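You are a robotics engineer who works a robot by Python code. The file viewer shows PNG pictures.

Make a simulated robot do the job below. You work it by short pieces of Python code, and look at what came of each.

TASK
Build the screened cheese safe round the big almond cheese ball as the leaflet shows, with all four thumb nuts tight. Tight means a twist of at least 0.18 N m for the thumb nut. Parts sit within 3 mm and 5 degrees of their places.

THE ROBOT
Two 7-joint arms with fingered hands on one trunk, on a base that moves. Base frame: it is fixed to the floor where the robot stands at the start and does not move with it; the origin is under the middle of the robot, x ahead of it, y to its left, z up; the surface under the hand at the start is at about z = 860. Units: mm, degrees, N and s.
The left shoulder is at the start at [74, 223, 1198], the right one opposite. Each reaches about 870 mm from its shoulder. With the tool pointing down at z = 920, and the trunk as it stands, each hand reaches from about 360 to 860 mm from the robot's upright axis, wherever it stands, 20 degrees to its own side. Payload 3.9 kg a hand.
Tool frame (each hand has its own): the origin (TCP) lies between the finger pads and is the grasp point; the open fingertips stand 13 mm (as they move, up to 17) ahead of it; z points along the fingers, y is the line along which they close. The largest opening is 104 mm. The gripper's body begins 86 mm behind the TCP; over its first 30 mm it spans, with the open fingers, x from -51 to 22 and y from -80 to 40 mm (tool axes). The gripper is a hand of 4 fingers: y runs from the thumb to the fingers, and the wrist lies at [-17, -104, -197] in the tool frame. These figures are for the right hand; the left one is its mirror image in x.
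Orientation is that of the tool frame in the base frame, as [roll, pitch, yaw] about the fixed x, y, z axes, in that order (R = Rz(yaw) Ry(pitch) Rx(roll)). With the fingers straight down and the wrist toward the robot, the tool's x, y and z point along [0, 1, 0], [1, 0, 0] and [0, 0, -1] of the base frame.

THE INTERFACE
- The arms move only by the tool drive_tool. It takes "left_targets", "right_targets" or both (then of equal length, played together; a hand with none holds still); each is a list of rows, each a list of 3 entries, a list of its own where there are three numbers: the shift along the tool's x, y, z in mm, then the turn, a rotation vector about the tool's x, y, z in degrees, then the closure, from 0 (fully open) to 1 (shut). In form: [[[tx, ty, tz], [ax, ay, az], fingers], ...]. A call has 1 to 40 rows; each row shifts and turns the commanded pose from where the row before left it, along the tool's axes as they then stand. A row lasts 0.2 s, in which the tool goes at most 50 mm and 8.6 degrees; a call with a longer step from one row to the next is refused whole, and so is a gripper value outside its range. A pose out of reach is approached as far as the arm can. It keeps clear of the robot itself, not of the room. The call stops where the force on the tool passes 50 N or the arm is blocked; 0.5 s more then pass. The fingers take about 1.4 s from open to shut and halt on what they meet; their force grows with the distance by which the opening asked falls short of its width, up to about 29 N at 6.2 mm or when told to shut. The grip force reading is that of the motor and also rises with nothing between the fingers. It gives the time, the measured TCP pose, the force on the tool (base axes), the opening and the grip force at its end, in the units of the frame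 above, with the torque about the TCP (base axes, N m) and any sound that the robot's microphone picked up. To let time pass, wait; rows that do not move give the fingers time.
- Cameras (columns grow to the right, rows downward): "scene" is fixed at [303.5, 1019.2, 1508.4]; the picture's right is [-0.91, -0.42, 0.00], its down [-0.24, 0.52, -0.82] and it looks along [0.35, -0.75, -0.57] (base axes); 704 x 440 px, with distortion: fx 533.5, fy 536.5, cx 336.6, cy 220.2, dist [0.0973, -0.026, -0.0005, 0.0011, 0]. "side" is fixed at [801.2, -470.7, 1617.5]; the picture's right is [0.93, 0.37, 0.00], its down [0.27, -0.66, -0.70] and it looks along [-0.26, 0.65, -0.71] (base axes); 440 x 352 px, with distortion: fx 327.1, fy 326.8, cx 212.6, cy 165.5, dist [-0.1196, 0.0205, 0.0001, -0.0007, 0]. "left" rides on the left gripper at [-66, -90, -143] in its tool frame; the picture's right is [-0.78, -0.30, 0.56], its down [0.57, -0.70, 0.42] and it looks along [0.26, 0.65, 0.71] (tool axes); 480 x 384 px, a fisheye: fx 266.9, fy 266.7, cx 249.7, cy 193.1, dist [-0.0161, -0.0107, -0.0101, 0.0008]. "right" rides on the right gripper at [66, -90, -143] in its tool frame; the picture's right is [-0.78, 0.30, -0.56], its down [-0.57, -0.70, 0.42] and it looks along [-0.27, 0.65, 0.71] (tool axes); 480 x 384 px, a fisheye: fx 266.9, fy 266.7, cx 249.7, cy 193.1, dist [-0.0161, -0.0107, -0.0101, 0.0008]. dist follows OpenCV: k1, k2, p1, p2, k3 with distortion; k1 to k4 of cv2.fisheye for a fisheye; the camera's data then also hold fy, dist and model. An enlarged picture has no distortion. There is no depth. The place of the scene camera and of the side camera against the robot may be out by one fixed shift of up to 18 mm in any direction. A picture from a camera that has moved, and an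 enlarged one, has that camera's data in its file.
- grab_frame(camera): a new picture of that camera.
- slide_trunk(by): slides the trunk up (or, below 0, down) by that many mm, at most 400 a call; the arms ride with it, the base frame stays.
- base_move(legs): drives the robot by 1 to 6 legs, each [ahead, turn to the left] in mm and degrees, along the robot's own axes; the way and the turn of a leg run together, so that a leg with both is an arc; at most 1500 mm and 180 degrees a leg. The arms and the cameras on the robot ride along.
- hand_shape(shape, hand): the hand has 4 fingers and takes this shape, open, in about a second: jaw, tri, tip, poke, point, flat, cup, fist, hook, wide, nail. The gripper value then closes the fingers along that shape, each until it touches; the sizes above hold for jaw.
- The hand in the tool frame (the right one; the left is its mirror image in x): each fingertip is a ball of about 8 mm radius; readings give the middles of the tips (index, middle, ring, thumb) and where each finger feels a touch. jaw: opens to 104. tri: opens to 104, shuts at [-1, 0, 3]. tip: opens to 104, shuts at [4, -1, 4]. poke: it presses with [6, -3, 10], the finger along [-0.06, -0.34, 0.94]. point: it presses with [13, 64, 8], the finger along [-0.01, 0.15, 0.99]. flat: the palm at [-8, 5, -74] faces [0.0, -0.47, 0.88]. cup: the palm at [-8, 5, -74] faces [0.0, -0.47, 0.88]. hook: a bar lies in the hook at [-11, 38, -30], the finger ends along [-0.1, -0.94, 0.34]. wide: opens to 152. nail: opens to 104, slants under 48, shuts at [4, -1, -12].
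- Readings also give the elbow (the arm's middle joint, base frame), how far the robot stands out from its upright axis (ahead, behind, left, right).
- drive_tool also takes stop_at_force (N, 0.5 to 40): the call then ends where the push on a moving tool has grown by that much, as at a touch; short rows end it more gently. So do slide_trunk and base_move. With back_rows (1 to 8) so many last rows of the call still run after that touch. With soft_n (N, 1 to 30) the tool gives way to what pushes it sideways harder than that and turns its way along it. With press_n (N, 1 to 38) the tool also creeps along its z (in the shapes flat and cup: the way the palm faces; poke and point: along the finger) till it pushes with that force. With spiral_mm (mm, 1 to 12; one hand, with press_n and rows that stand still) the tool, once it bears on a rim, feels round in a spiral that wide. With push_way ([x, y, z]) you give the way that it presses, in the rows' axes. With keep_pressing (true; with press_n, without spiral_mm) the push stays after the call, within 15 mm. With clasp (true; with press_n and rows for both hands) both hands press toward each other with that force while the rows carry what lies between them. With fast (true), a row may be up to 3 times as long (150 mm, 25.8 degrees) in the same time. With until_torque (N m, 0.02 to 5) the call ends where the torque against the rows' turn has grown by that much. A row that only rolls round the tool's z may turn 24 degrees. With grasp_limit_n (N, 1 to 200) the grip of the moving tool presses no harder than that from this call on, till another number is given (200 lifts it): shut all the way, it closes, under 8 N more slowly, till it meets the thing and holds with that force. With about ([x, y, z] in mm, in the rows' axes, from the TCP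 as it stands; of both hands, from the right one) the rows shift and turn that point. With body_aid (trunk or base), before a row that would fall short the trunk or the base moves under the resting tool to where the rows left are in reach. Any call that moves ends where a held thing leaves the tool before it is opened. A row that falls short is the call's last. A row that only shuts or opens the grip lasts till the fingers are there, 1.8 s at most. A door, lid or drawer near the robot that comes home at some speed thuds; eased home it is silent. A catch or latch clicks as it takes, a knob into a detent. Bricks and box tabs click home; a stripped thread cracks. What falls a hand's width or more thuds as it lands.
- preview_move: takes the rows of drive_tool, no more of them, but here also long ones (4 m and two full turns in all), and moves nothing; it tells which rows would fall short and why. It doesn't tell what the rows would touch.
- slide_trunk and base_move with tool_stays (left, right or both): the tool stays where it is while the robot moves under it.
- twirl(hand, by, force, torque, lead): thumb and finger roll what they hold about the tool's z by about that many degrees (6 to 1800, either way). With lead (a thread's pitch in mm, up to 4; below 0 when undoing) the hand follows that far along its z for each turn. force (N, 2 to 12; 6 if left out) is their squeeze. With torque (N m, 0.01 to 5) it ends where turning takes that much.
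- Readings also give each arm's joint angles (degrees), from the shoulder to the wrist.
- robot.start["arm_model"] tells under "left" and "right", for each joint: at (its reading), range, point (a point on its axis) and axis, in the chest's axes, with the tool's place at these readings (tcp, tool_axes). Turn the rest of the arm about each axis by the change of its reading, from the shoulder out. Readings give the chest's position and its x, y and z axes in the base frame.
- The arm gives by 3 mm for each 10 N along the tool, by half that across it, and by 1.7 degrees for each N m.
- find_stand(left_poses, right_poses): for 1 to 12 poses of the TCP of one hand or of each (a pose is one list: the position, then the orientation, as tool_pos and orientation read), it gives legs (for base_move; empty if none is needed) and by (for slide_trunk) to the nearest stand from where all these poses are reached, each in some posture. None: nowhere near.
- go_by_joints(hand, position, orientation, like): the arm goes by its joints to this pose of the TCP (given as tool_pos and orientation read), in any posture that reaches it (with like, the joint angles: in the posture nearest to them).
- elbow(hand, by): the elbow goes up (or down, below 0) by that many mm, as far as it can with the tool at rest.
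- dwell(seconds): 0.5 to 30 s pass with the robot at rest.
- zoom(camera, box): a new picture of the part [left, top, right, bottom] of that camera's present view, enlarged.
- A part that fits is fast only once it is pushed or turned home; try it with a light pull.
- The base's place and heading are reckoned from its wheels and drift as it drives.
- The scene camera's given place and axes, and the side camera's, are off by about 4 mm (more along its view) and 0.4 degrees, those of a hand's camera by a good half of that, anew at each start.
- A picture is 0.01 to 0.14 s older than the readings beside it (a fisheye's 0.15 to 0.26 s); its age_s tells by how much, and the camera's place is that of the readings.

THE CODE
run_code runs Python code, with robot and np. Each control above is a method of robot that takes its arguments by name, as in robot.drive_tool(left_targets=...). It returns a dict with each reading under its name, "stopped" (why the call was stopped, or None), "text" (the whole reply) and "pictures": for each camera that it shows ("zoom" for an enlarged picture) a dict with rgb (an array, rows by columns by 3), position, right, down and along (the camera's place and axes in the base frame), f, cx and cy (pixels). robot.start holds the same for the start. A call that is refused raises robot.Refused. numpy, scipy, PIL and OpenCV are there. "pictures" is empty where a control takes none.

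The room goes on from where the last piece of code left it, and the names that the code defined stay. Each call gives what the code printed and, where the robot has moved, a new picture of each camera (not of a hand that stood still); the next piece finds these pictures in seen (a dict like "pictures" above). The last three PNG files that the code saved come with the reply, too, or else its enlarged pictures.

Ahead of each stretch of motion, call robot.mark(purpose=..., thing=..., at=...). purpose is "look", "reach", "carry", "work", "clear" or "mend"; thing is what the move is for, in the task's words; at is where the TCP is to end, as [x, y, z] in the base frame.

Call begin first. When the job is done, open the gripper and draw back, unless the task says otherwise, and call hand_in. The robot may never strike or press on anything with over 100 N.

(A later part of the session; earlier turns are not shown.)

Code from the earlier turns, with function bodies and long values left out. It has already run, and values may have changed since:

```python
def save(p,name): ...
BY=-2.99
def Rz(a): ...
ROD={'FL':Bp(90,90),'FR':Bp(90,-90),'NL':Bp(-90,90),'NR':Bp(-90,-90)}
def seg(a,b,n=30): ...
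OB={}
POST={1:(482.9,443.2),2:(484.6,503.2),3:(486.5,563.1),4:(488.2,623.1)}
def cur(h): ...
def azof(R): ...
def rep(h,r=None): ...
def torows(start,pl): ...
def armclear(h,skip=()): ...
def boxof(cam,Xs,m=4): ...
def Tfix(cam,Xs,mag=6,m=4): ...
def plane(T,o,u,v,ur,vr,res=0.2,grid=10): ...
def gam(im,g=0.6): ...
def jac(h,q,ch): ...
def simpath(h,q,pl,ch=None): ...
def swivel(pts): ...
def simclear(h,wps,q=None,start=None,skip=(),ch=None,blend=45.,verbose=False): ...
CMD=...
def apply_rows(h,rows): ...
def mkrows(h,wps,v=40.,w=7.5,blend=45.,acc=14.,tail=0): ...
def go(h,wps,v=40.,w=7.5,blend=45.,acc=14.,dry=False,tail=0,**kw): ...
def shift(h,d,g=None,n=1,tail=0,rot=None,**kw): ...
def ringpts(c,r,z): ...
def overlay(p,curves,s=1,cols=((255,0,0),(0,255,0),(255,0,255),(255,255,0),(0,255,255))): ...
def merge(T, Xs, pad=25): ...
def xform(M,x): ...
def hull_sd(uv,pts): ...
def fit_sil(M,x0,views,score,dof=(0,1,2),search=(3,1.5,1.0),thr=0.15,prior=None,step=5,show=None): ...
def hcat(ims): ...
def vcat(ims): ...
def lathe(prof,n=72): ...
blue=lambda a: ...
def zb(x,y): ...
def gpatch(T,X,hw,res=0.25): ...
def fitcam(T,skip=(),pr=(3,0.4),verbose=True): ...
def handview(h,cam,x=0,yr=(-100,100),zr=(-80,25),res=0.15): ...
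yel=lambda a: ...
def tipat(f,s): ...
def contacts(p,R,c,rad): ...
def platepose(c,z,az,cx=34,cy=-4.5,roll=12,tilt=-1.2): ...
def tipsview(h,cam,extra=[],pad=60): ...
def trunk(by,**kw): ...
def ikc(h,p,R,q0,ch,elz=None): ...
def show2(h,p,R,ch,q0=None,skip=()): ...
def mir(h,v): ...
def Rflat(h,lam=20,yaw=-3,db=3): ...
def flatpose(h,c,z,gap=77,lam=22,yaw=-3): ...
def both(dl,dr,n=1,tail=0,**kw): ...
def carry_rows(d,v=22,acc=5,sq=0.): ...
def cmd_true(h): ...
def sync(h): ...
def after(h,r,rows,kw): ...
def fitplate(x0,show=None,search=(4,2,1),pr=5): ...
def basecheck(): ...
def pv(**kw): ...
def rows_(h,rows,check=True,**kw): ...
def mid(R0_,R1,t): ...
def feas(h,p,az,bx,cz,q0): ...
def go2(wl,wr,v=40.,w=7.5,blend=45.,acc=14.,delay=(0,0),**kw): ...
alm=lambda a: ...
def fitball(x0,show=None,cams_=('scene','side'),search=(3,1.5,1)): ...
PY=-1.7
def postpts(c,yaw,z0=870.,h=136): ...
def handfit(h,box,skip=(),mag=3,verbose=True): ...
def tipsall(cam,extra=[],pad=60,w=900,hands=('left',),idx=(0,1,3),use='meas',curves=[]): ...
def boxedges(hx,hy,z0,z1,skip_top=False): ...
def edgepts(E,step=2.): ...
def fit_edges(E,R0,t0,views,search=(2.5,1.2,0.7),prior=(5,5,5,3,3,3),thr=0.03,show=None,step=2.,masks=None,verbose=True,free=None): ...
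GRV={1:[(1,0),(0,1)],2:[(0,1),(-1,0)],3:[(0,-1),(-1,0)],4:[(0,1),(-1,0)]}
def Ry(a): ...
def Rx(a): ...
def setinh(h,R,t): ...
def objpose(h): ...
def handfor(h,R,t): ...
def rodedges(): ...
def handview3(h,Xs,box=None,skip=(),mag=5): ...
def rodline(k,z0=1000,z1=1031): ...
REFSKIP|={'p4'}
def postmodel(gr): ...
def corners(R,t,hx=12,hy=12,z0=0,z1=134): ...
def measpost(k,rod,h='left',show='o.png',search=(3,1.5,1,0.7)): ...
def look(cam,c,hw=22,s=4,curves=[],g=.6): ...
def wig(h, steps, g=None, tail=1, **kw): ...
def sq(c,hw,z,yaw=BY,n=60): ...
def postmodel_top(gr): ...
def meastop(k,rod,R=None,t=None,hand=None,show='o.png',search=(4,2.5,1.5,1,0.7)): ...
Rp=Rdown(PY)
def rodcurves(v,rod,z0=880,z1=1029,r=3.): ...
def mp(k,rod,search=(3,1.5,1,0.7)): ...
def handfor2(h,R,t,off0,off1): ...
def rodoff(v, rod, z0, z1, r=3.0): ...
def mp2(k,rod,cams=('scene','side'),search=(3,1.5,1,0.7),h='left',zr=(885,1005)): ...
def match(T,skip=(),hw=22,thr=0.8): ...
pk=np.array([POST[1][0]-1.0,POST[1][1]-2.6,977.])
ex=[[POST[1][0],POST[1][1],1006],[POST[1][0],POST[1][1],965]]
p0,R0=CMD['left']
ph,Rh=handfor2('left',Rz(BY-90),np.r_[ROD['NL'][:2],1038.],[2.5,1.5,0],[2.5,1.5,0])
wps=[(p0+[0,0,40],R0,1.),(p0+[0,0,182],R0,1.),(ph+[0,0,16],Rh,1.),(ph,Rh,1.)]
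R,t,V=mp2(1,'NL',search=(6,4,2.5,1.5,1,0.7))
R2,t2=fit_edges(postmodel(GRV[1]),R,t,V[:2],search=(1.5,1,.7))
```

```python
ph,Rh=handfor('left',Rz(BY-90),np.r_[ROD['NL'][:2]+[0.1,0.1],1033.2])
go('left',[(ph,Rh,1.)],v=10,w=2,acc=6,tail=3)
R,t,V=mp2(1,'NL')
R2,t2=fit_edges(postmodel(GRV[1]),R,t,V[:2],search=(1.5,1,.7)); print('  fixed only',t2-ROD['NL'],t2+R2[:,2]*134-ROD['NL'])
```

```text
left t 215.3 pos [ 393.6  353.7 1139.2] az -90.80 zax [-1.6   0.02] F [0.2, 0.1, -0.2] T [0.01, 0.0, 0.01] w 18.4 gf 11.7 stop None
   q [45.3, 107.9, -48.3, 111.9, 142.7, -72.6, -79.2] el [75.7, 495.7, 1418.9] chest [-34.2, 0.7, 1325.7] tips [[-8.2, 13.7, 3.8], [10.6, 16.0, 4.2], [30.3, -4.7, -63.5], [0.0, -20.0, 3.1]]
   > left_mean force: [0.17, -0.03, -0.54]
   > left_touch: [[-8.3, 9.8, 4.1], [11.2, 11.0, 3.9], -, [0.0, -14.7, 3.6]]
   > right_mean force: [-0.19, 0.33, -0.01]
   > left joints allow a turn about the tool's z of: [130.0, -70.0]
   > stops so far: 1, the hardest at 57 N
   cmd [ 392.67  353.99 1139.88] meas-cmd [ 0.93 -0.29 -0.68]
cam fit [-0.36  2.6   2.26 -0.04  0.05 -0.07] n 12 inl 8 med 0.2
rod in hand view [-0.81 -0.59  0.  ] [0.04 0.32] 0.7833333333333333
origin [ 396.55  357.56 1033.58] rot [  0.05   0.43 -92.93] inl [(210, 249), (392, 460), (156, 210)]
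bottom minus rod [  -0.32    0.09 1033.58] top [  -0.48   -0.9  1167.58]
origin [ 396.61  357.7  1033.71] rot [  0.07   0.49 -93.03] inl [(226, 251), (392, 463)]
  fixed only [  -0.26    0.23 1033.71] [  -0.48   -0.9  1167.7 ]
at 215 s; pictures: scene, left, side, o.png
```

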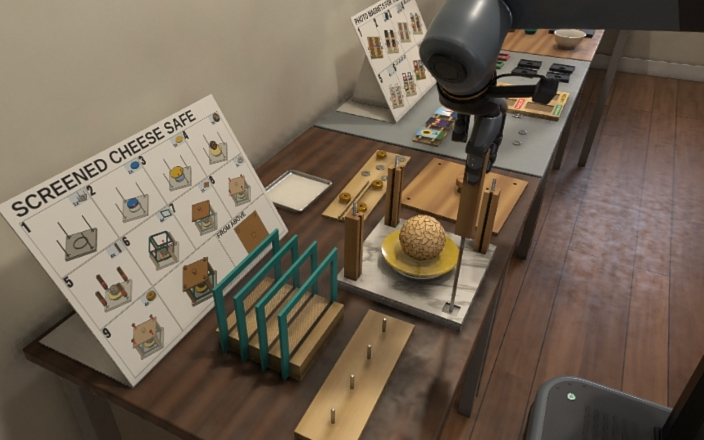

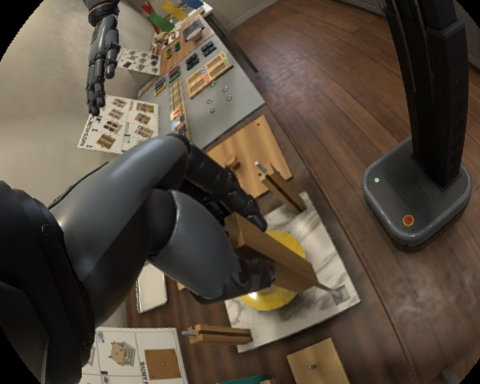

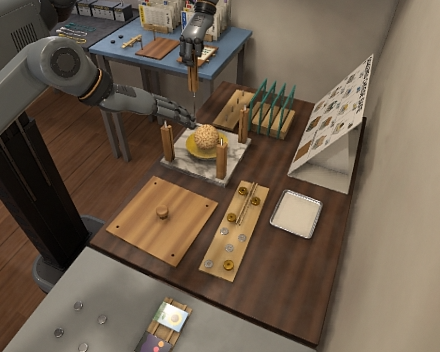

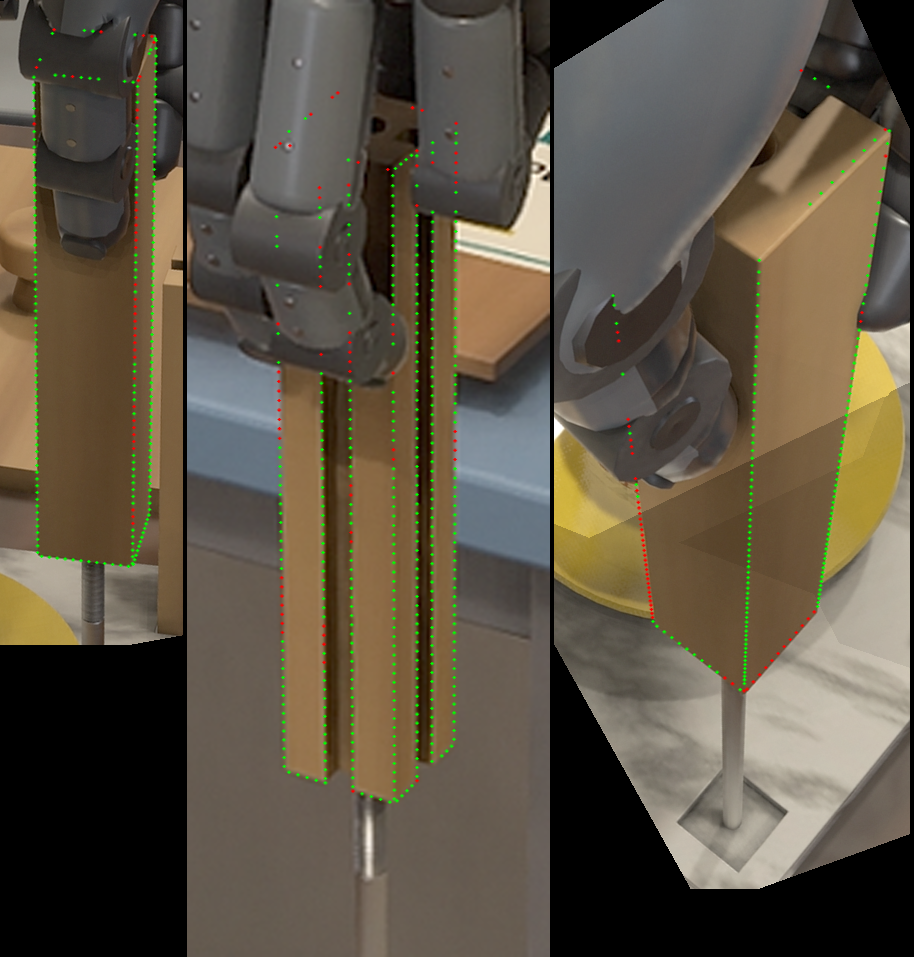

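```python
wig('left',[([0,0,-4],[0,0,0])]*2+[([0.1,0.15,-5],[-0.08,0,0])]*4+[([0,0,-5],[0,0,0])]*24+[([0,0,-3],[0,0,0]),([0,0,-2],[0,0,0])],tail=2,stop_at_force=4)
R,t,V=mp2(1,'NL',zr=None)
R2,t2=fit_edges(postmodel(GRV[1]),R,t,V[:2],search=(1.5,1,.7)); print('  fixed only',t2-ROD['NL'],t2+R2[:,2]*134-ROD['NL'])
```

```text
resync; cmd was [393.07 354.59 986.88]
left t 217.3 pos [ 393.   356.6 1113.1] az -90.80 zax [-1.6  -0.08] F [-0.3, 0.3, -1.0] T [-0.04, -0.01, 0.01] w 18.4 gf 11.6 stop stopped in row 8 (left hand): the force on the tool changed by as much as was asked; the commanded pose now lies on the row's line, as far along as the tool got
   q [43.2, 106.2, -49.5, 111.7, 140.9, -70.2, -80.7] el [84.9, 498.7, 1406.1] chest [-33.9, 0.9, 1325.6] tips [[-8.2, 13.7, 3.8], [10.9, 15.9, 3.9], [30.3, -4.7, -63.5], [0.0, -20.0, 3.1]]
   > left_touch: [[-8.6, 8.7, 3.7], [11.0, 10.1, 2.9], -, [0.5, -13.6, 2.9]]
   > left joints allow a turn about the tool's z of: [130.0, -60.0]
   > stops so far: 1, the hardest at 57 N
   > stopped in row 8 (left hand): the force on the tool changed by as much as was asked; the commanded pose now lies on the row's line, as far along as the tool got
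   cmd [ 393.13  354.99 1115.07] meas-cmd [-0.13  1.61 -1.97]
cam fit [0.74 2.24 1.46 0.14 0.14 0.01] n 12 inl 8 med 0.17
origin [ 397.6   358.19 1010.14] rot [  0.18  -0.14 -92.61] inl [(214, 246), (393, 447), (193, 218)]
bottom minus rod [   0.73    0.72 1010.14] top [   0.33    1.07 1144.13]
origin [ 397.58  358.17 1010.03] rot [  0.25  -0.4  -92.62] inl [(202, 244), (392, 448)]
  fixed only [   0.72    0.69 1010.03] [   0.17    1.65 1144.03]
at 217 s; pictures: scene, left, side, o.png
```

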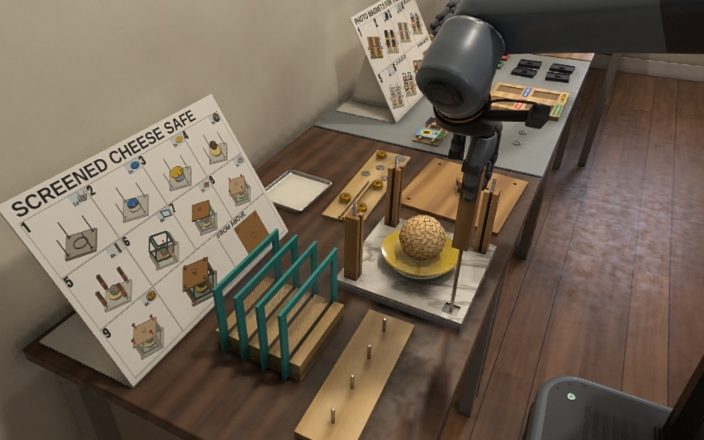

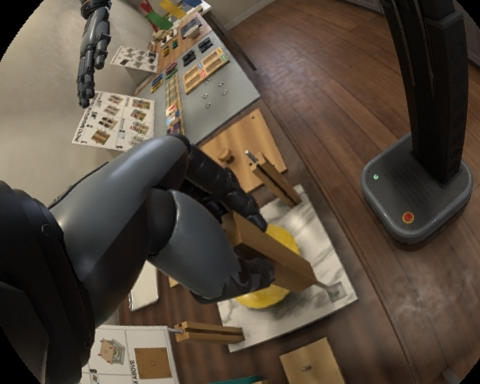

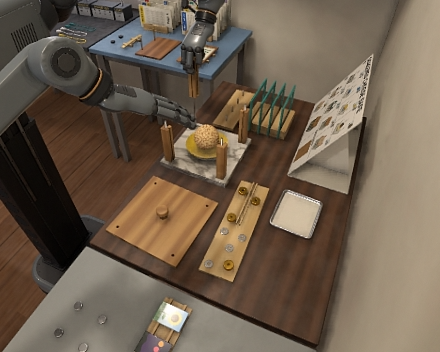

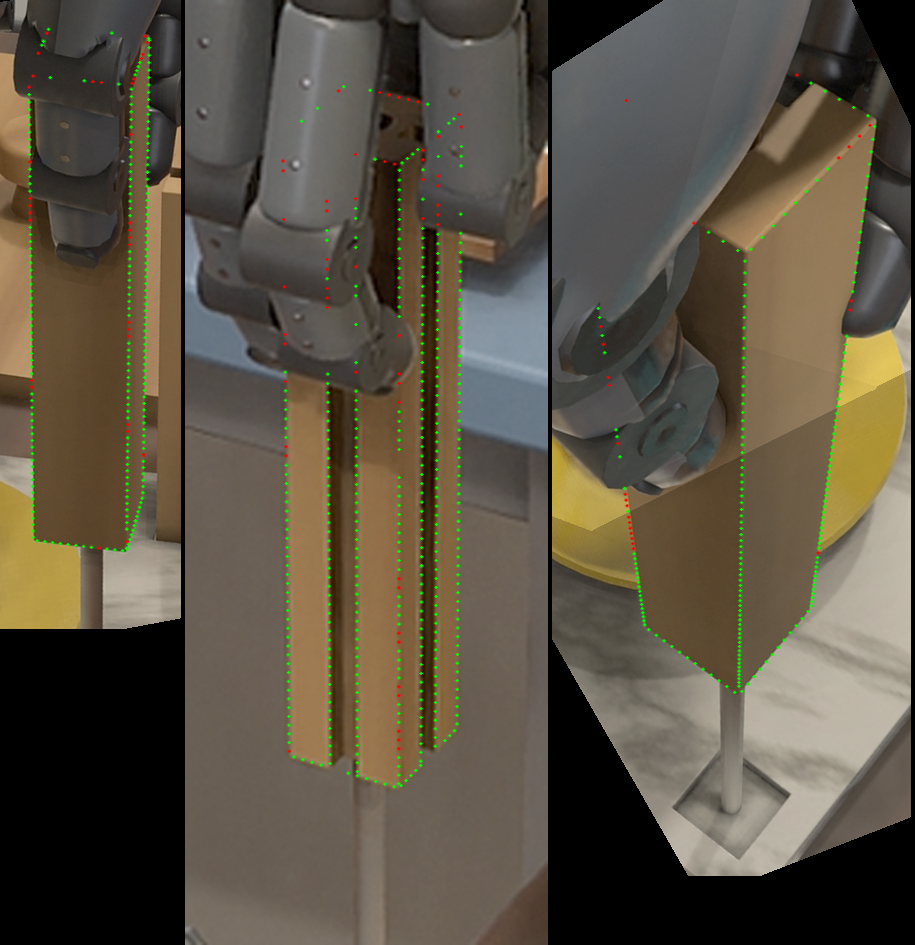

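```python
wig('left',[([-0.6,-0.9,0.2],[0,0,-0.3]),([0,0,0],[0,0,0])]+[([0,0,-3],[0,0,0])]*2+[([0,0,-5],[0,0,0])]*24+[([0,0,-2.5],[0,0,0]),([0,0,-1.5],[0,0,0])],tail=2,stop_at_force=4)
R,t,V=mp2(1,'NL',zr=None,search=(4,2.5,1.5,1,.7))
R2,t2=fit_edges(postmodel(GRV[1]),R,t,V[:2],search=(1.5,1,.7)); print('  fixed only',t2-ROD['NL'],t2+R2[:,2]*134-ROD['NL'])
```

```text
left t 223.9 pos [392.1 354.1 984.7] az -90.80 zax [-1.6  -0.08] F [1.6, 1.3, 1.0] T [-0.01, 0.01, 0.04] w 18.1 gf 11.7 stop None
   q [34.6, 94.4, -55.1, 107.0, 130.9, -59.7, -86.1] el [109.1, 505.0, 1351.4] chest [-33.9, 0.8, 1325.7] tips [[-8.2, 13.7, 3.8], [11.4, 14.6, 2.9], [30.3, -3.9, -64.4], [0.0, -20.0, 3.1]]
   > left_mean force: [2.31, 1.26, 1.06]
   > left_touch: [[-8.0, 9.4, 3.4], [10.9, 9.8, 2.9], -, [0.0, -15.3, 3.0]]
   > right_mean force: [0.43, 0.18, 0.43]
   > left joints allow a turn about the tool's z of: [130.0, -40.0]
   > stops so far: 1, the hardest at 57 N
   cmd [392.53 354.09 985.27] meas-cmd [-0.43  0.01 -0.57]
cam fit [-0.03  2.44  0.8   0.1  -0.12  0.03] n 8 inl 5 med 0.14
origin [396.47 356.98 881.42] rot [  0.13   0.11 -92.45] inl [(207, 242), (271, 383), (180, 218)]
bottom minus rod [ -0.4   -0.49 881.42] top [  -0.72   -0.73 1015.42]
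origin [396.5  356.8  881.29] rot [  0.19  -0.08 -92.34] inl [(204, 243), (272, 379)]
  fixed only [ -0.37  -0.67 881.29] [  -0.81   -0.48 1015.29]
at 224 s; pictures: scene, left, side, o.png
```

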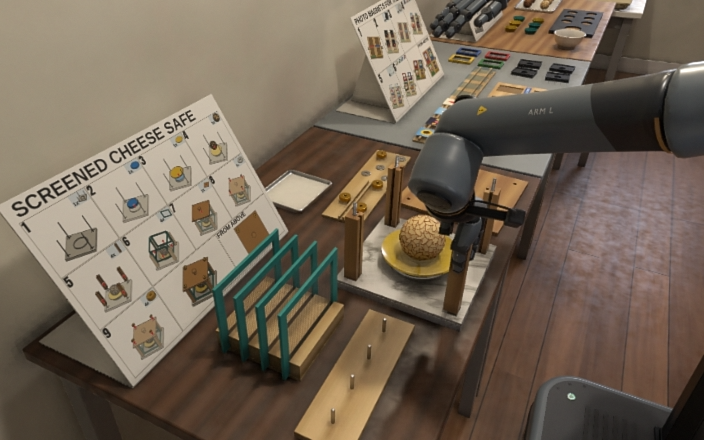

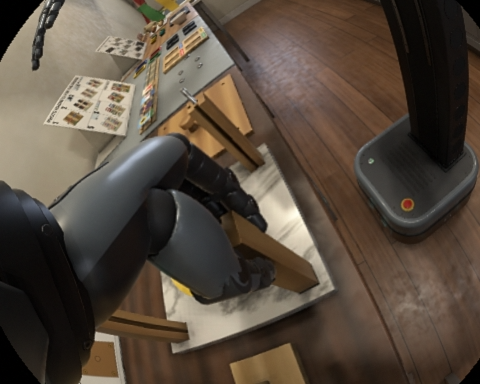

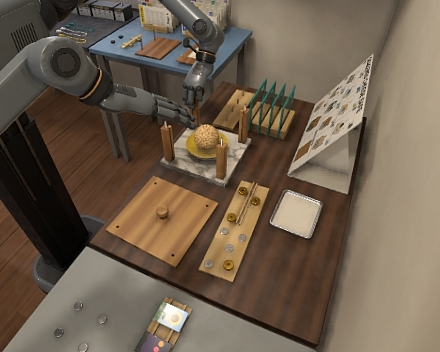

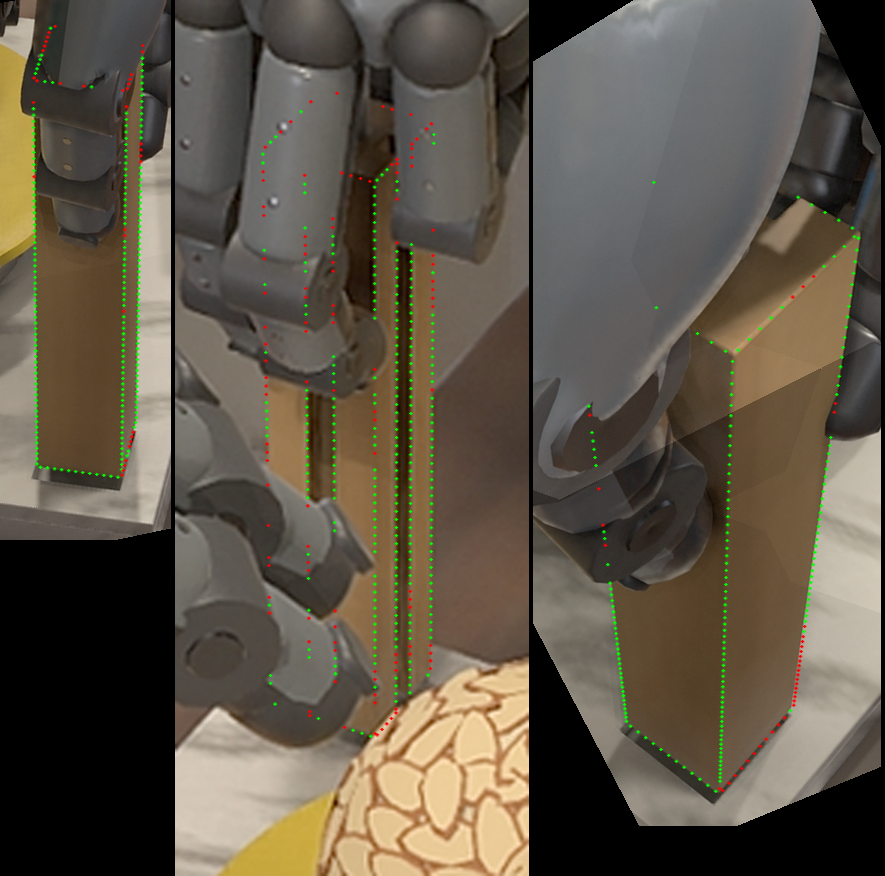

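```python
robot.mark(purpose='work',thing='last post into its recess',at=[394,355,978])
shift('left',[1.5,1.1,-2.0],n=2,rot=[0,0,-0.5],tail=3)
R,t,V=mp2(1,'NL',zr=None)
R2,t2=fit_edges(postmodel(GRV[1]),R,t,V[:2],search=(1.5,1,.7)); print('  fixed only',t2-ROD['NL'],t2+R2[:,2]*134-ROD['NL'])
```

```text
left t 225.0 pos [393.4 354.9 983.3] az -91.10 zax [-1.6  -0.07] F [-0.1, 0.1, 0.0] T [-0.02, 0.01, 0.03] w 17.6 gf 11.7 stop None
   q [34.5, 93.8, -55.2, 106.2, 130.7, -60.3, -86.7] el [113.0, 504.2, 1349.9] chest [-34.3, 0.6, 1325.7] tips [[-8.2, 13.7, 3.8], [11.4, 14.6, 2.9], [30.3, -3.9, -64.4], [0.0, -20.0, 3.1]]
   > left_mean force: [0.31, -0.16, -0.42]
   > left_touch: [[-8.6, 9.3, 4.9], [11.7, 9.5, 2.4], -, [0.6, -13.5, 3.0]]
   > right_mean force: [-0.16, -0.02, 0.09]
   > left joints allow a turn about the tool's z of: [130.0, -50.0]
   > stops so far: 1, the hardest at 57 N
   cmd [394.03 355.19 983.27] meas-cmd [-0.63 -0.29  0.03]
cam fit [-1.64  1.65 -0.28  0.08 -0.18  0.01] n 8 inl 5 med 0.21
origin [396.78 357.92 877.09] rot [  0.05   0.41 -92.38] inl [(214, 247), (277, 369), (177, 218)]
bottom minus rod [ -0.09   0.44 877.09] top [  -0.26   -0.51 1011.08]
origin [396.8  357.67 877.  ] rot [  0.17  -0.12 -92.58] inl [(222, 242), (274, 370)]
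  fixed only [ -0.07   0.19 877.  ] [  -0.44    0.49 1011.  ]
at 225 s; pictures: scene, side, o.png
```

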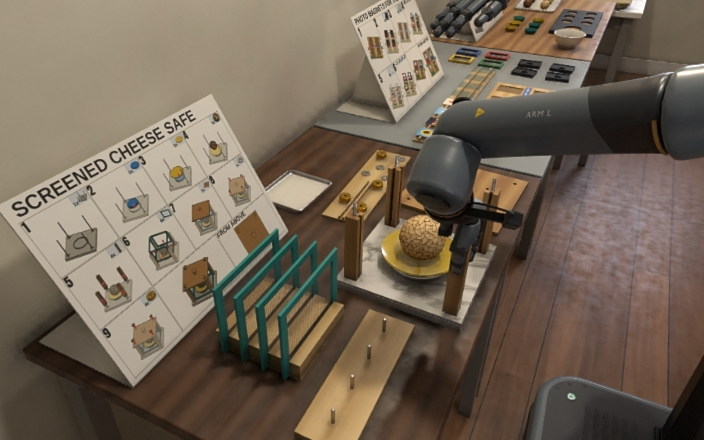

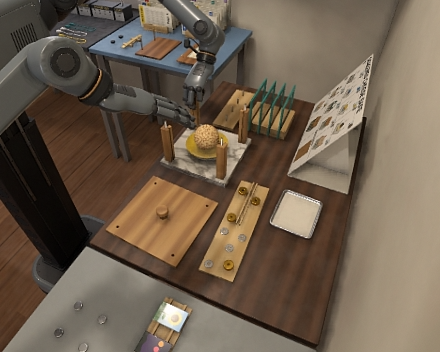

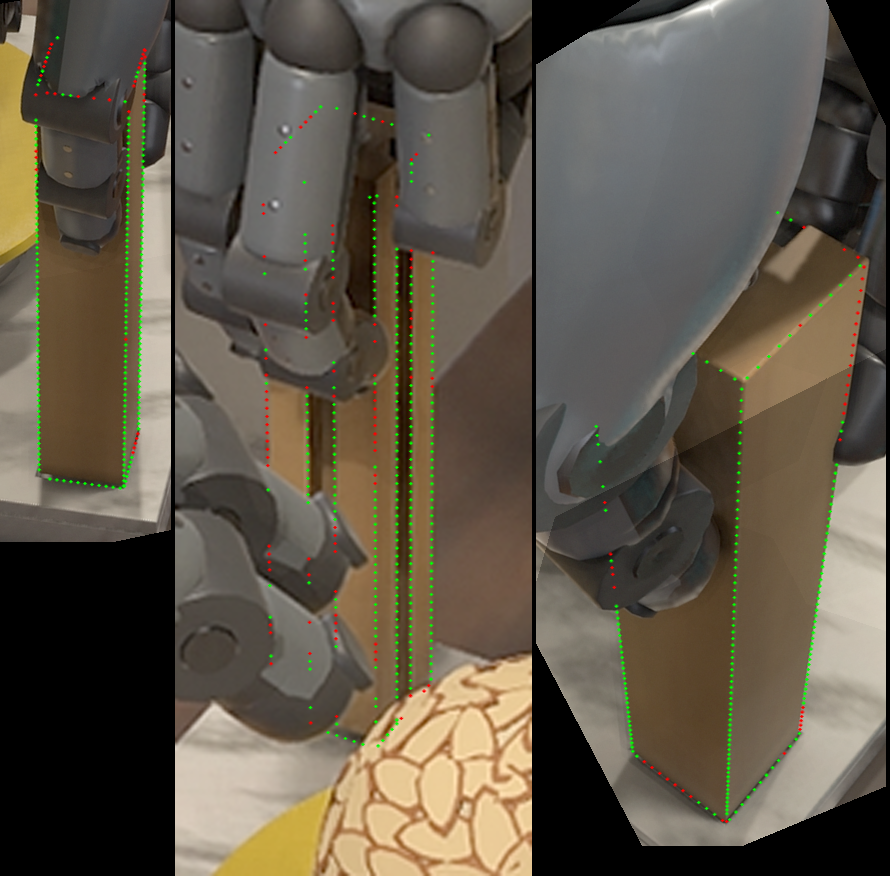

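```python
z0=cur('left')[0][2]
wig('left',[([0,0,-1.5],[0,0,0])]*5,tail=2,stop_at_force=3.5)
print('went down',z0-cur('left')[0][2])
R,t=meastop(1,'NL',Rz(-93),np.r_[ROD['NL'][:2],879.3-(z0-cur('left')[0][2])],hand='left',search=(3,1.5,1,.7))
```

```text
resync; cmd was [394.03 355.19 975.77]
left t 226.3 pos [394.5 354.4 982.1] az -91.10 zax [-1.6   0.03] F [-0.4, -0.2, 0.7] T [0.01, -0.01, 0.03] w 17.7 gf 12.4 stop stopped in row 4 (left hand): the force on the tool changed by as much as was asked; the commanded pose now lies on the row's line, as far along as the tool got
   q [34.5, 93.5, -55.2, 106.1, 130.4, -60.2, -86.6] el [114.2, 503.3, 1346.0] chest [-34.5, 0.5, 1325.7] tips [[-8.2, 13.7, 3.8], [11.4, 14.6, 2.9], [30.3, -3.9, -64.4], [0.0, -20.0, 3.1]]
   > left_touch: [[-8.0, 8.6, 3.8], [11.7, 9.9, 2.2], -, [0.1, -13.6, 2.3]]
   > left joints allow a turn about the tool's z of: [130.0, -50.0]
   > stops so far: 1, the hardest at 57 N
   > stopped in row 4 (left hand): the force on the tool changed by as much as was asked; the commanded pose now lies on the row's line, as far along as the tool got
   cmd [393.   354.49 981.1 ] meas-cmd [ 1.5  -0.09  1.  ]
went down 1.1999999999999318
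cam fit [-1.82  2.68  0.85 -0.01 -0.18  0.02] n 8 inl 5 med 0.28
origin [397.53 357.29 878.25] rot [  0.32  -0.12 -92.06] inl [(165, 213), (292, 371), (133, 177)]
bottom minus rod [  0.67  -0.19 878.25] top [  -0.06    0.12 1012.25]
at 226 s; pictures: scene, side, o.png
```

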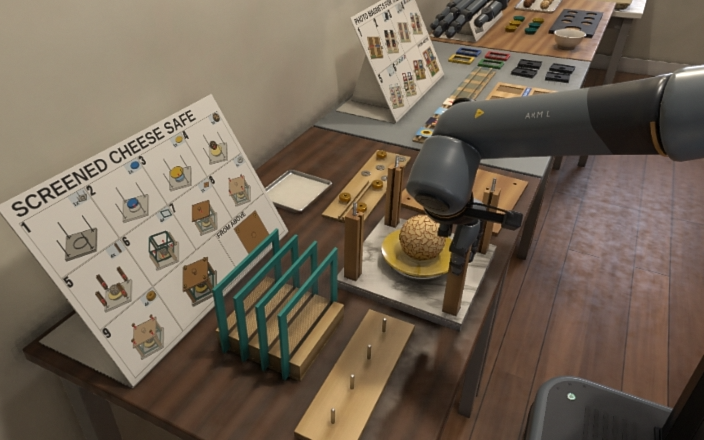

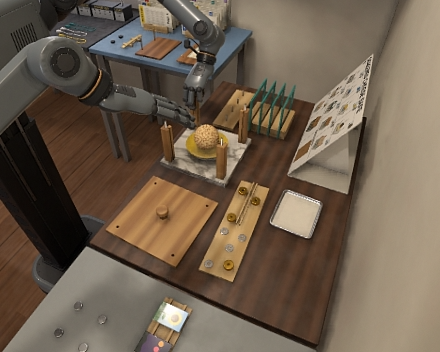

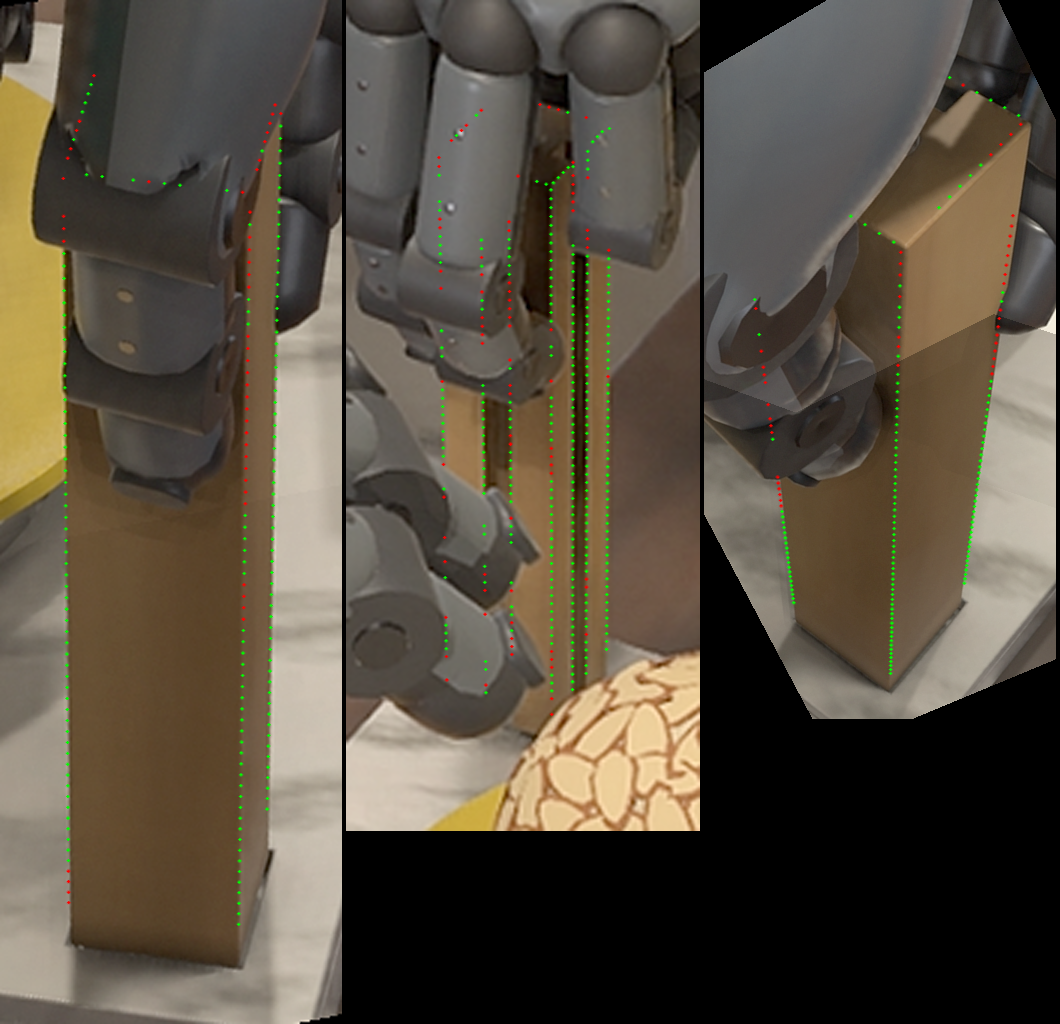

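```python
z0=cur('left')[0][2]
wig('left',[([-0.25,0.05,0],[0.05,0.7,-0.9])]*3+[([0,0,0],[0,0,1.8]),([0,0,0],[0,0,1.8]),([0,0,0],[0,0,-1.8]),([0,0,0],[0,0,-1.8]),([0.4,0,0],[0,-0.6,0.9]),([0.4,0,0],[0,-0.6,0.9])],tail=4,press_n=2.5)
print('went down',z0-cur('left')[0][2])
R,t=meastop(1,'NL',Rz(-93),np.r_[ROD['NL'][:2],878.3-(z0-cur('left')[0][2])],hand='left',search=(3,1.5,1,.7))
```

```text
resync; cmd was [393.05 354.64 981.1 ]
left t 229.0 pos [394.  354.4 981.7] az -92.59 zax [-2.71 -0.08] F [0.3, 0.6, 2.2] T [-0.04, 0.02, 0.0] w 18.7 gf 12.1 stop None
   q [34.7, 92.3, -54.8, 104.8, 130.1, -62.5, -86.9] el [118.1, 503.9, 1342.0] chest [-34.5, 0.4, 1325.7] tips [[-8.2, 13.7, 3.8], [10.7, 15.6, 3.3], [30.3, -3.9, -64.4], [0.3, -20.4, 2.2]]
   > left_mean force: [0.21, -0.25, 2.08]
   > left_touch: [[-7.7, 9.9, 3.9], [11.8, 10.4, 2.9], -, [-0.5, -14.0, 2.5]]
   > right_mean force: [-0.02, 0.02, -0.19]
   > left joints allow a turn about the tool's z of: [130.0, -50.0]
   > stops so far: 1, the hardest at 57 N
   cmd [392.91 354.55 980.61] meas-cmd [ 1.09 -0.15  1.09]
went down 0.39999999999997726
cam fit [ 0.37  1.74  0.34  0.11 -0.06 -0.03] n 7 inl 4 med 0.15
origin [397.07 357.65 878.22] rot [  0.2    0.28 -93.93] inl [(179, 207), (242, 343), (145, 184)]
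bottom minus rod [  0.21   0.18 878.22] top [  -0.3    -0.44 1012.22]
at 229 s; pictures: scene, side, o.png
```

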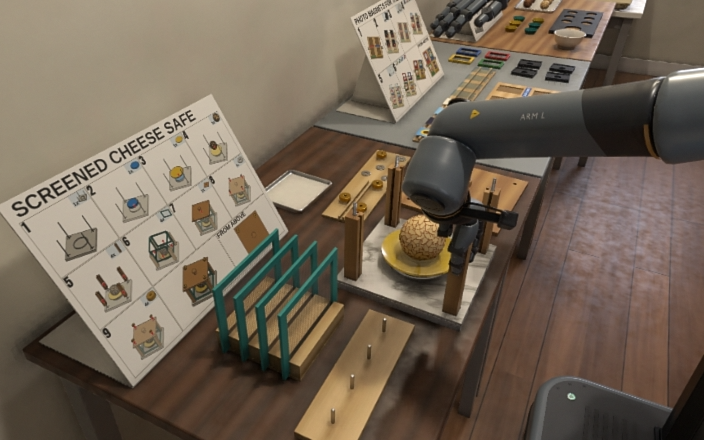

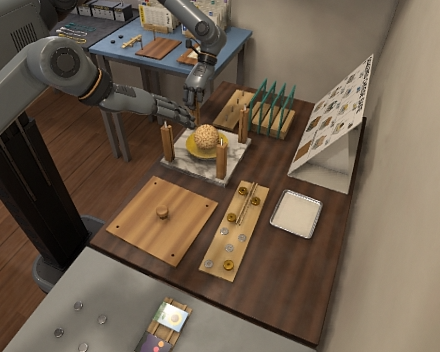

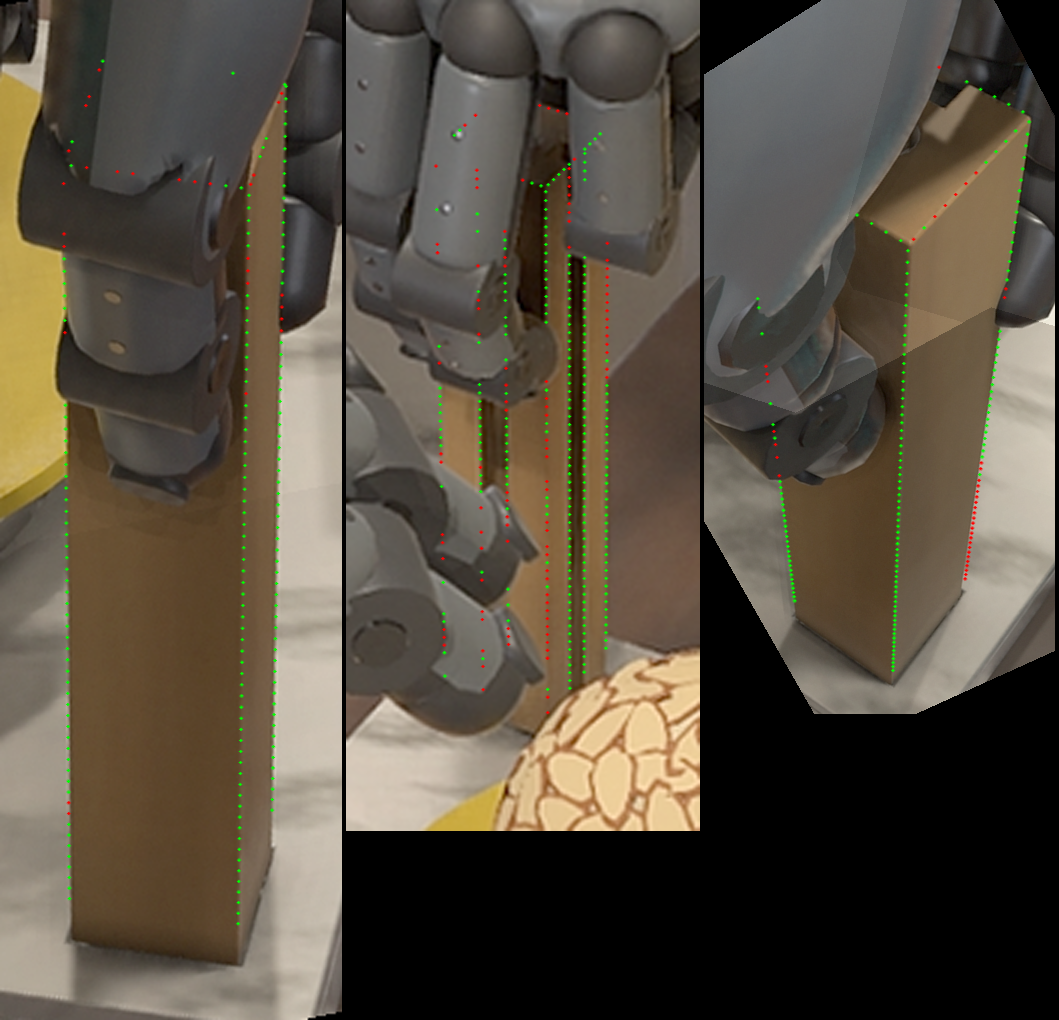

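```python
z0=cur('left')[0][2]
wig('left',[([-0.25,-0.2,0],[-0.2,0.4,0.9])]*3+[([0,0,0],[0,0,-1.5]),([0,0,0],[0,0,-1.5]),([0,0,0],[0,0,1.5]),([0,0,0],[0,0,1.5]),([0.3,0.2,0],[0.2,-0.5,-0.8]),([0.3,0.2,0],[0.2,-0.5,-0.8])],tail=3,press_n=3.5)
print('went down',z0-cur('left')[0][2])
R,t=meastop(1,'NL',Rz(-93),np.r_[ROD['NL'][:2],878.3-(z0-cur('left')[0][2])],hand='left',search=(3,1.5,1,.7))
```

```text
resync; cmd was [392.76 354.35 980.61]
left t 231.6 pos [392.4 354.2 980.6] az -91.08 zax [-2.81 -0.45] F [0.0, -1.0, 2.4] T [0.02, -0.04, 0.01] w 19.1 gf 11.6 stop None
   q [34.1, 92.6, -54.4, 105.0, 130.5, -61.7, -86.0] el [116.3, 504.6, 1343.9] chest [-34.6, 0.4, 1325.7] tips [[-8.2, 13.7, 3.8], [10.7, 15.6, 3.3], [30.3, -3.9, -64.4], [0.3, -20.4, 2.2]]
   > left_mean force: [0.34, 0.28, 3.03]
   > left_touch: [[-8.1, 9.1, 3.8], [10.4, 9.2, 2.9], -, [0.3, -13.4, 2.5]]
   > right_mean force: [0.18, 0.15, 0.12]
   > left joints allow a turn about the tool's z of: [130.0, -50.0]
   > stops so far: 1, the hardest at 57 N
   cmd [392.58 354.08 979.89] meas-cmd [-0.18  0.12  0.71]
went down 1.1000000000000227
cam fit [ 0.04  2.89  0.31 -0.02 -0.19 -0.03] n 9 inl 5 med 0.2
origin [397.   357.95 878.17] rot [  0.25   0.36 -93.53] inl [(179, 208), (260, 341), (153, 184)]
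bottom minus rod [  0.14   0.48 878.17] top [  -0.49   -0.32 1012.17]
at 232 s; pictures: scene, side, o.png
```

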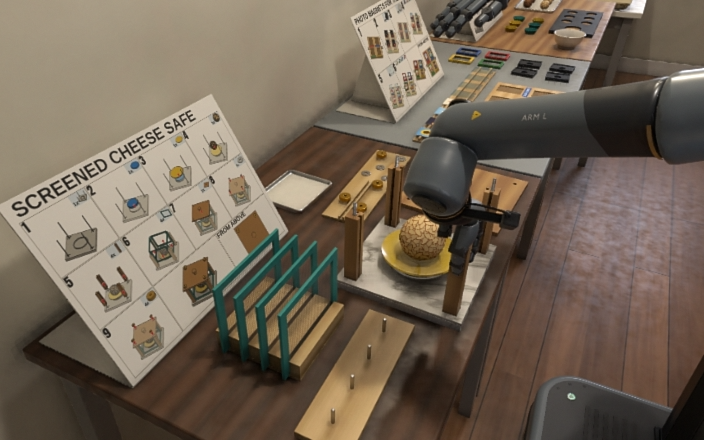

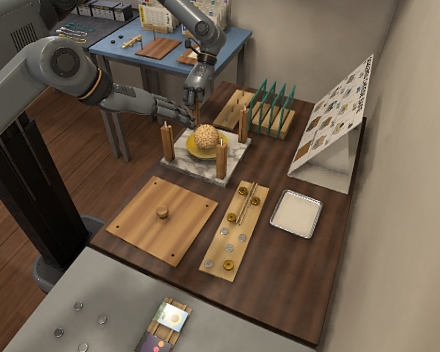

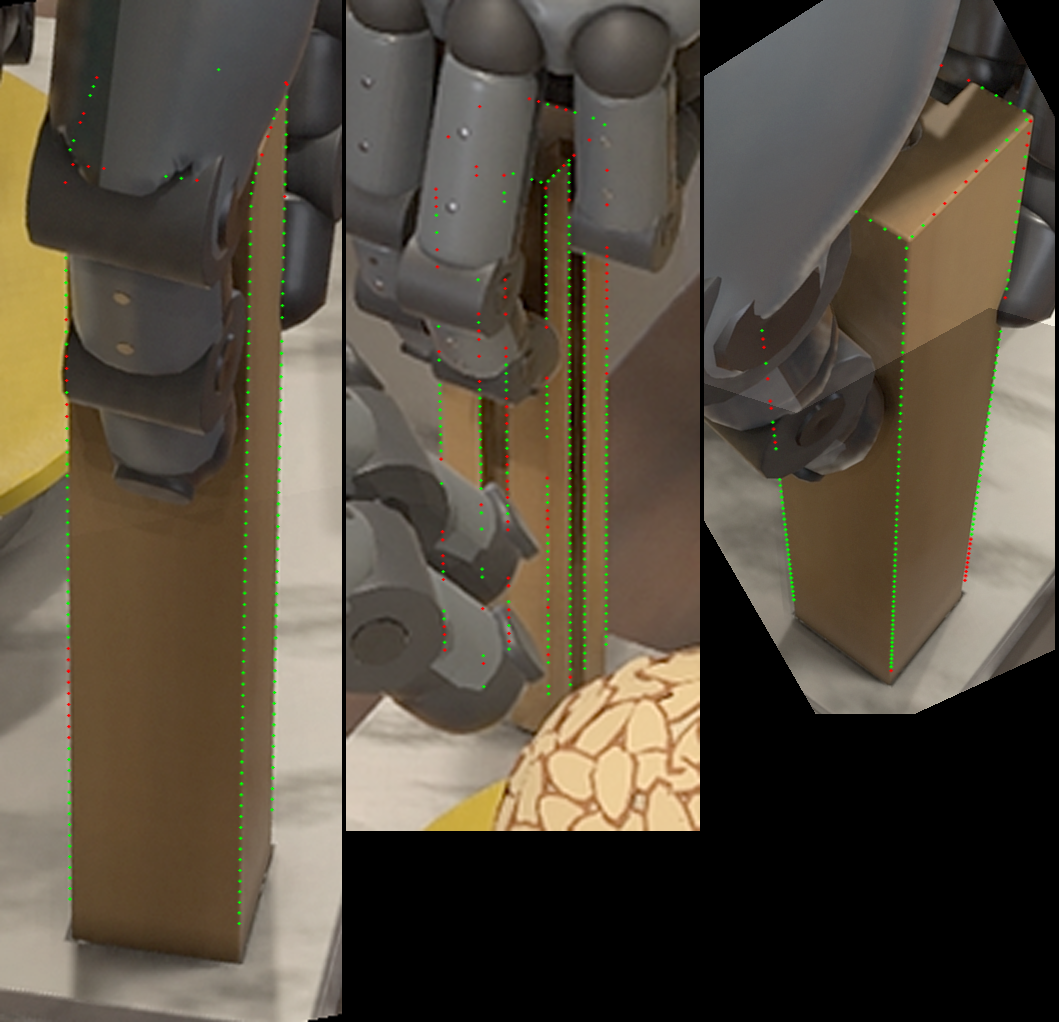

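```python
c=np.r_[ROD['NL'][:2],880]
a=look('scene',c,hw=15,s=5,g=.5)
Xs=np.array([c+[i,j,k] for i in(-16,16) for j in (-16,16) for k in(-4,6)])
v=handview3('left',Xs,mag=6)[0]; v['rgb']=gam(v['rgb'],.5)
hv=overlay(v,[],3)
save(hcat([a,hv]),'foot.png')
```

```text
cam fit [ 0.13  2.7   0.56  0.01 -0.15 -0.02] n 8 inl 4 med 0.43
at 232 s; pictures: foot.png
```

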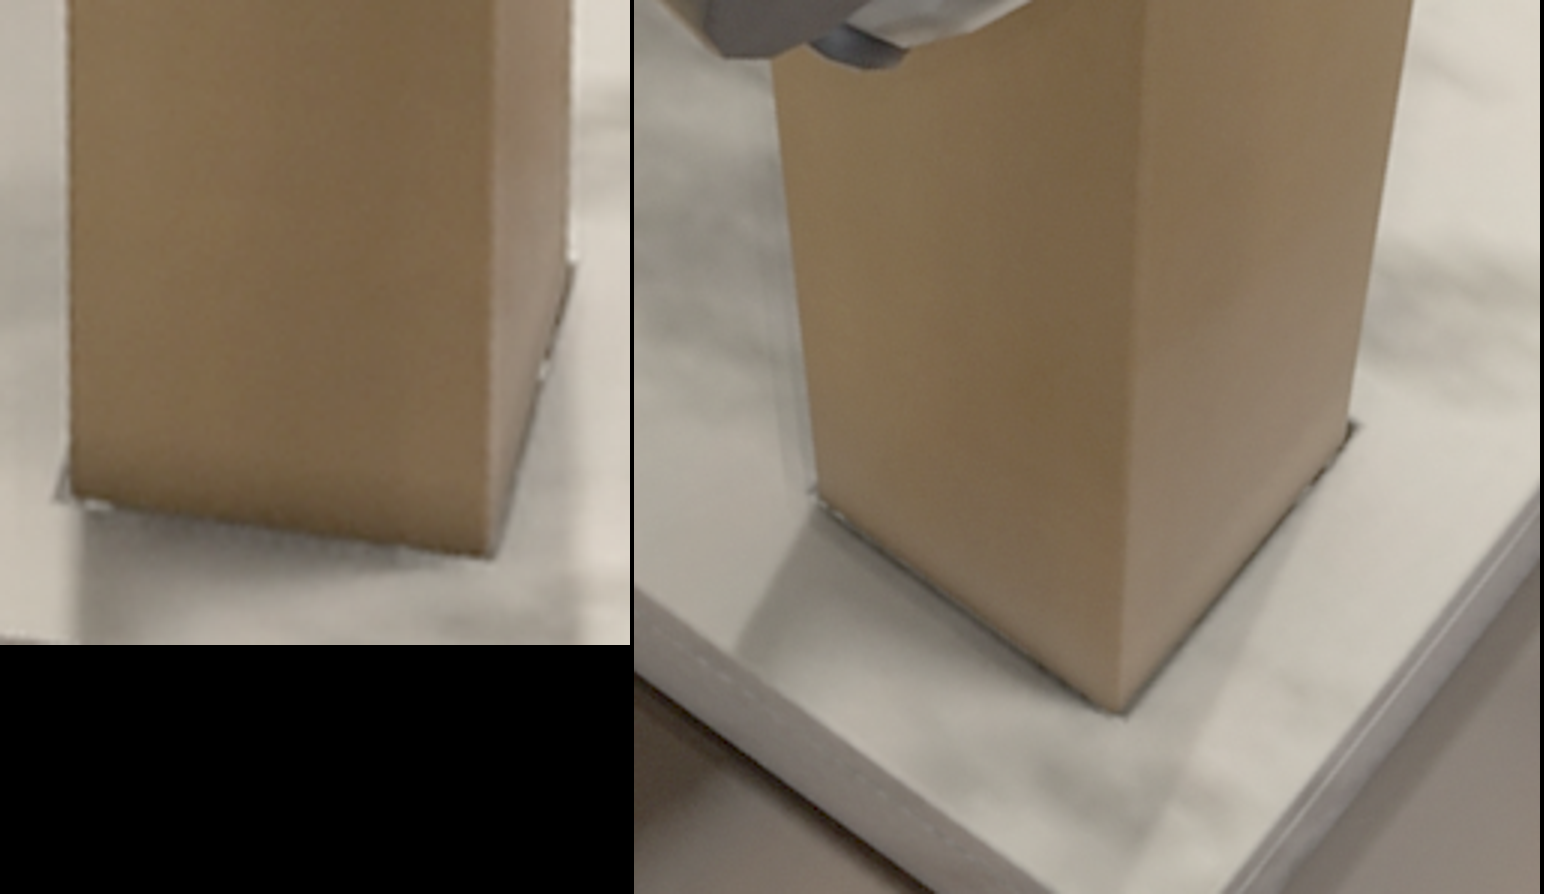

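```python
z0=cur('left')[0][2]
wig('left',[([0.1,-0.7,0.15],[-0.6,0,0.7])]*3+[([0,0,0],[0,0,-1.9]),([0,0,0],[0,0,-1.9]),([0,0,0],[0,0,1.9]),([0,0,0],[0,0,1.9]),([0,0.6,0],[0.5,0,-1.0]),([0,0.6,0],[0.5,0,-1.0])],tail=3,press_n=2.5)
print('went down',z0-cur('left')[0][2])
R,t=meastop(1,'NL',Rz(-93),np.r_[ROD['NL'][:2],878.3-(z0-cur('left')[0][2])],hand='left',search=(3,1.5,1,.7))
```

```text
resync; cmd was [392.88 353.18 980.34]
left t 234.4 pos [392.5 354.2 977.8] az -90.95 zax [-2.72 -1.05] F [-0.6, 1.0, 0.9] T [-0.01, 0.01, -0.04] w 18.8 gf 11.9 stop None
   q [33.3, 92.0, -54.1, 104.4, 130.8, -61.5, -86.8] el [115.1, 504.6, 1339.0] chest [-34.3, 0.6, 1325.7] tips [[-8.2, 13.7, 3.8], [10.6, 15.3, 3.0], [30.3, -3.9, -64.4], [0.3, -20.4, 2.2]]
   > left_mean force: [0.22, 0.63, 0.02]
   > left_touch: [[-7.7, 9.4, 3.7], [10.7, 10.5, 3.8], -, [0.6, -13.6, 3.3]]
   > right_mean force: [0.09, 0.17, 0.13]
   > left joints allow a turn about the tool's z of: [130.0, -50.0]
   > stops so far: 1, the hardest at 57 N
   cmd [393.1  353.05 976.3 ] meas-cmd [-0.6   1.15  1.5 ]
went down 2.800000000000068
cam fit [ 0.47  2.51  0.56  0.06 -0.11 -0.06] n 7 inl 5 med 0.11
origin [397.25 357.09 873.46] rot [  0.11   0.06 -92.59] inl [(184, 210), (238, 334), (150, 186)]
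bottom minus rod [  0.38  -0.38 873.46] top [   0.12   -0.51 1007.46]
at 234 s; pictures: scene, left, side, o.png
```

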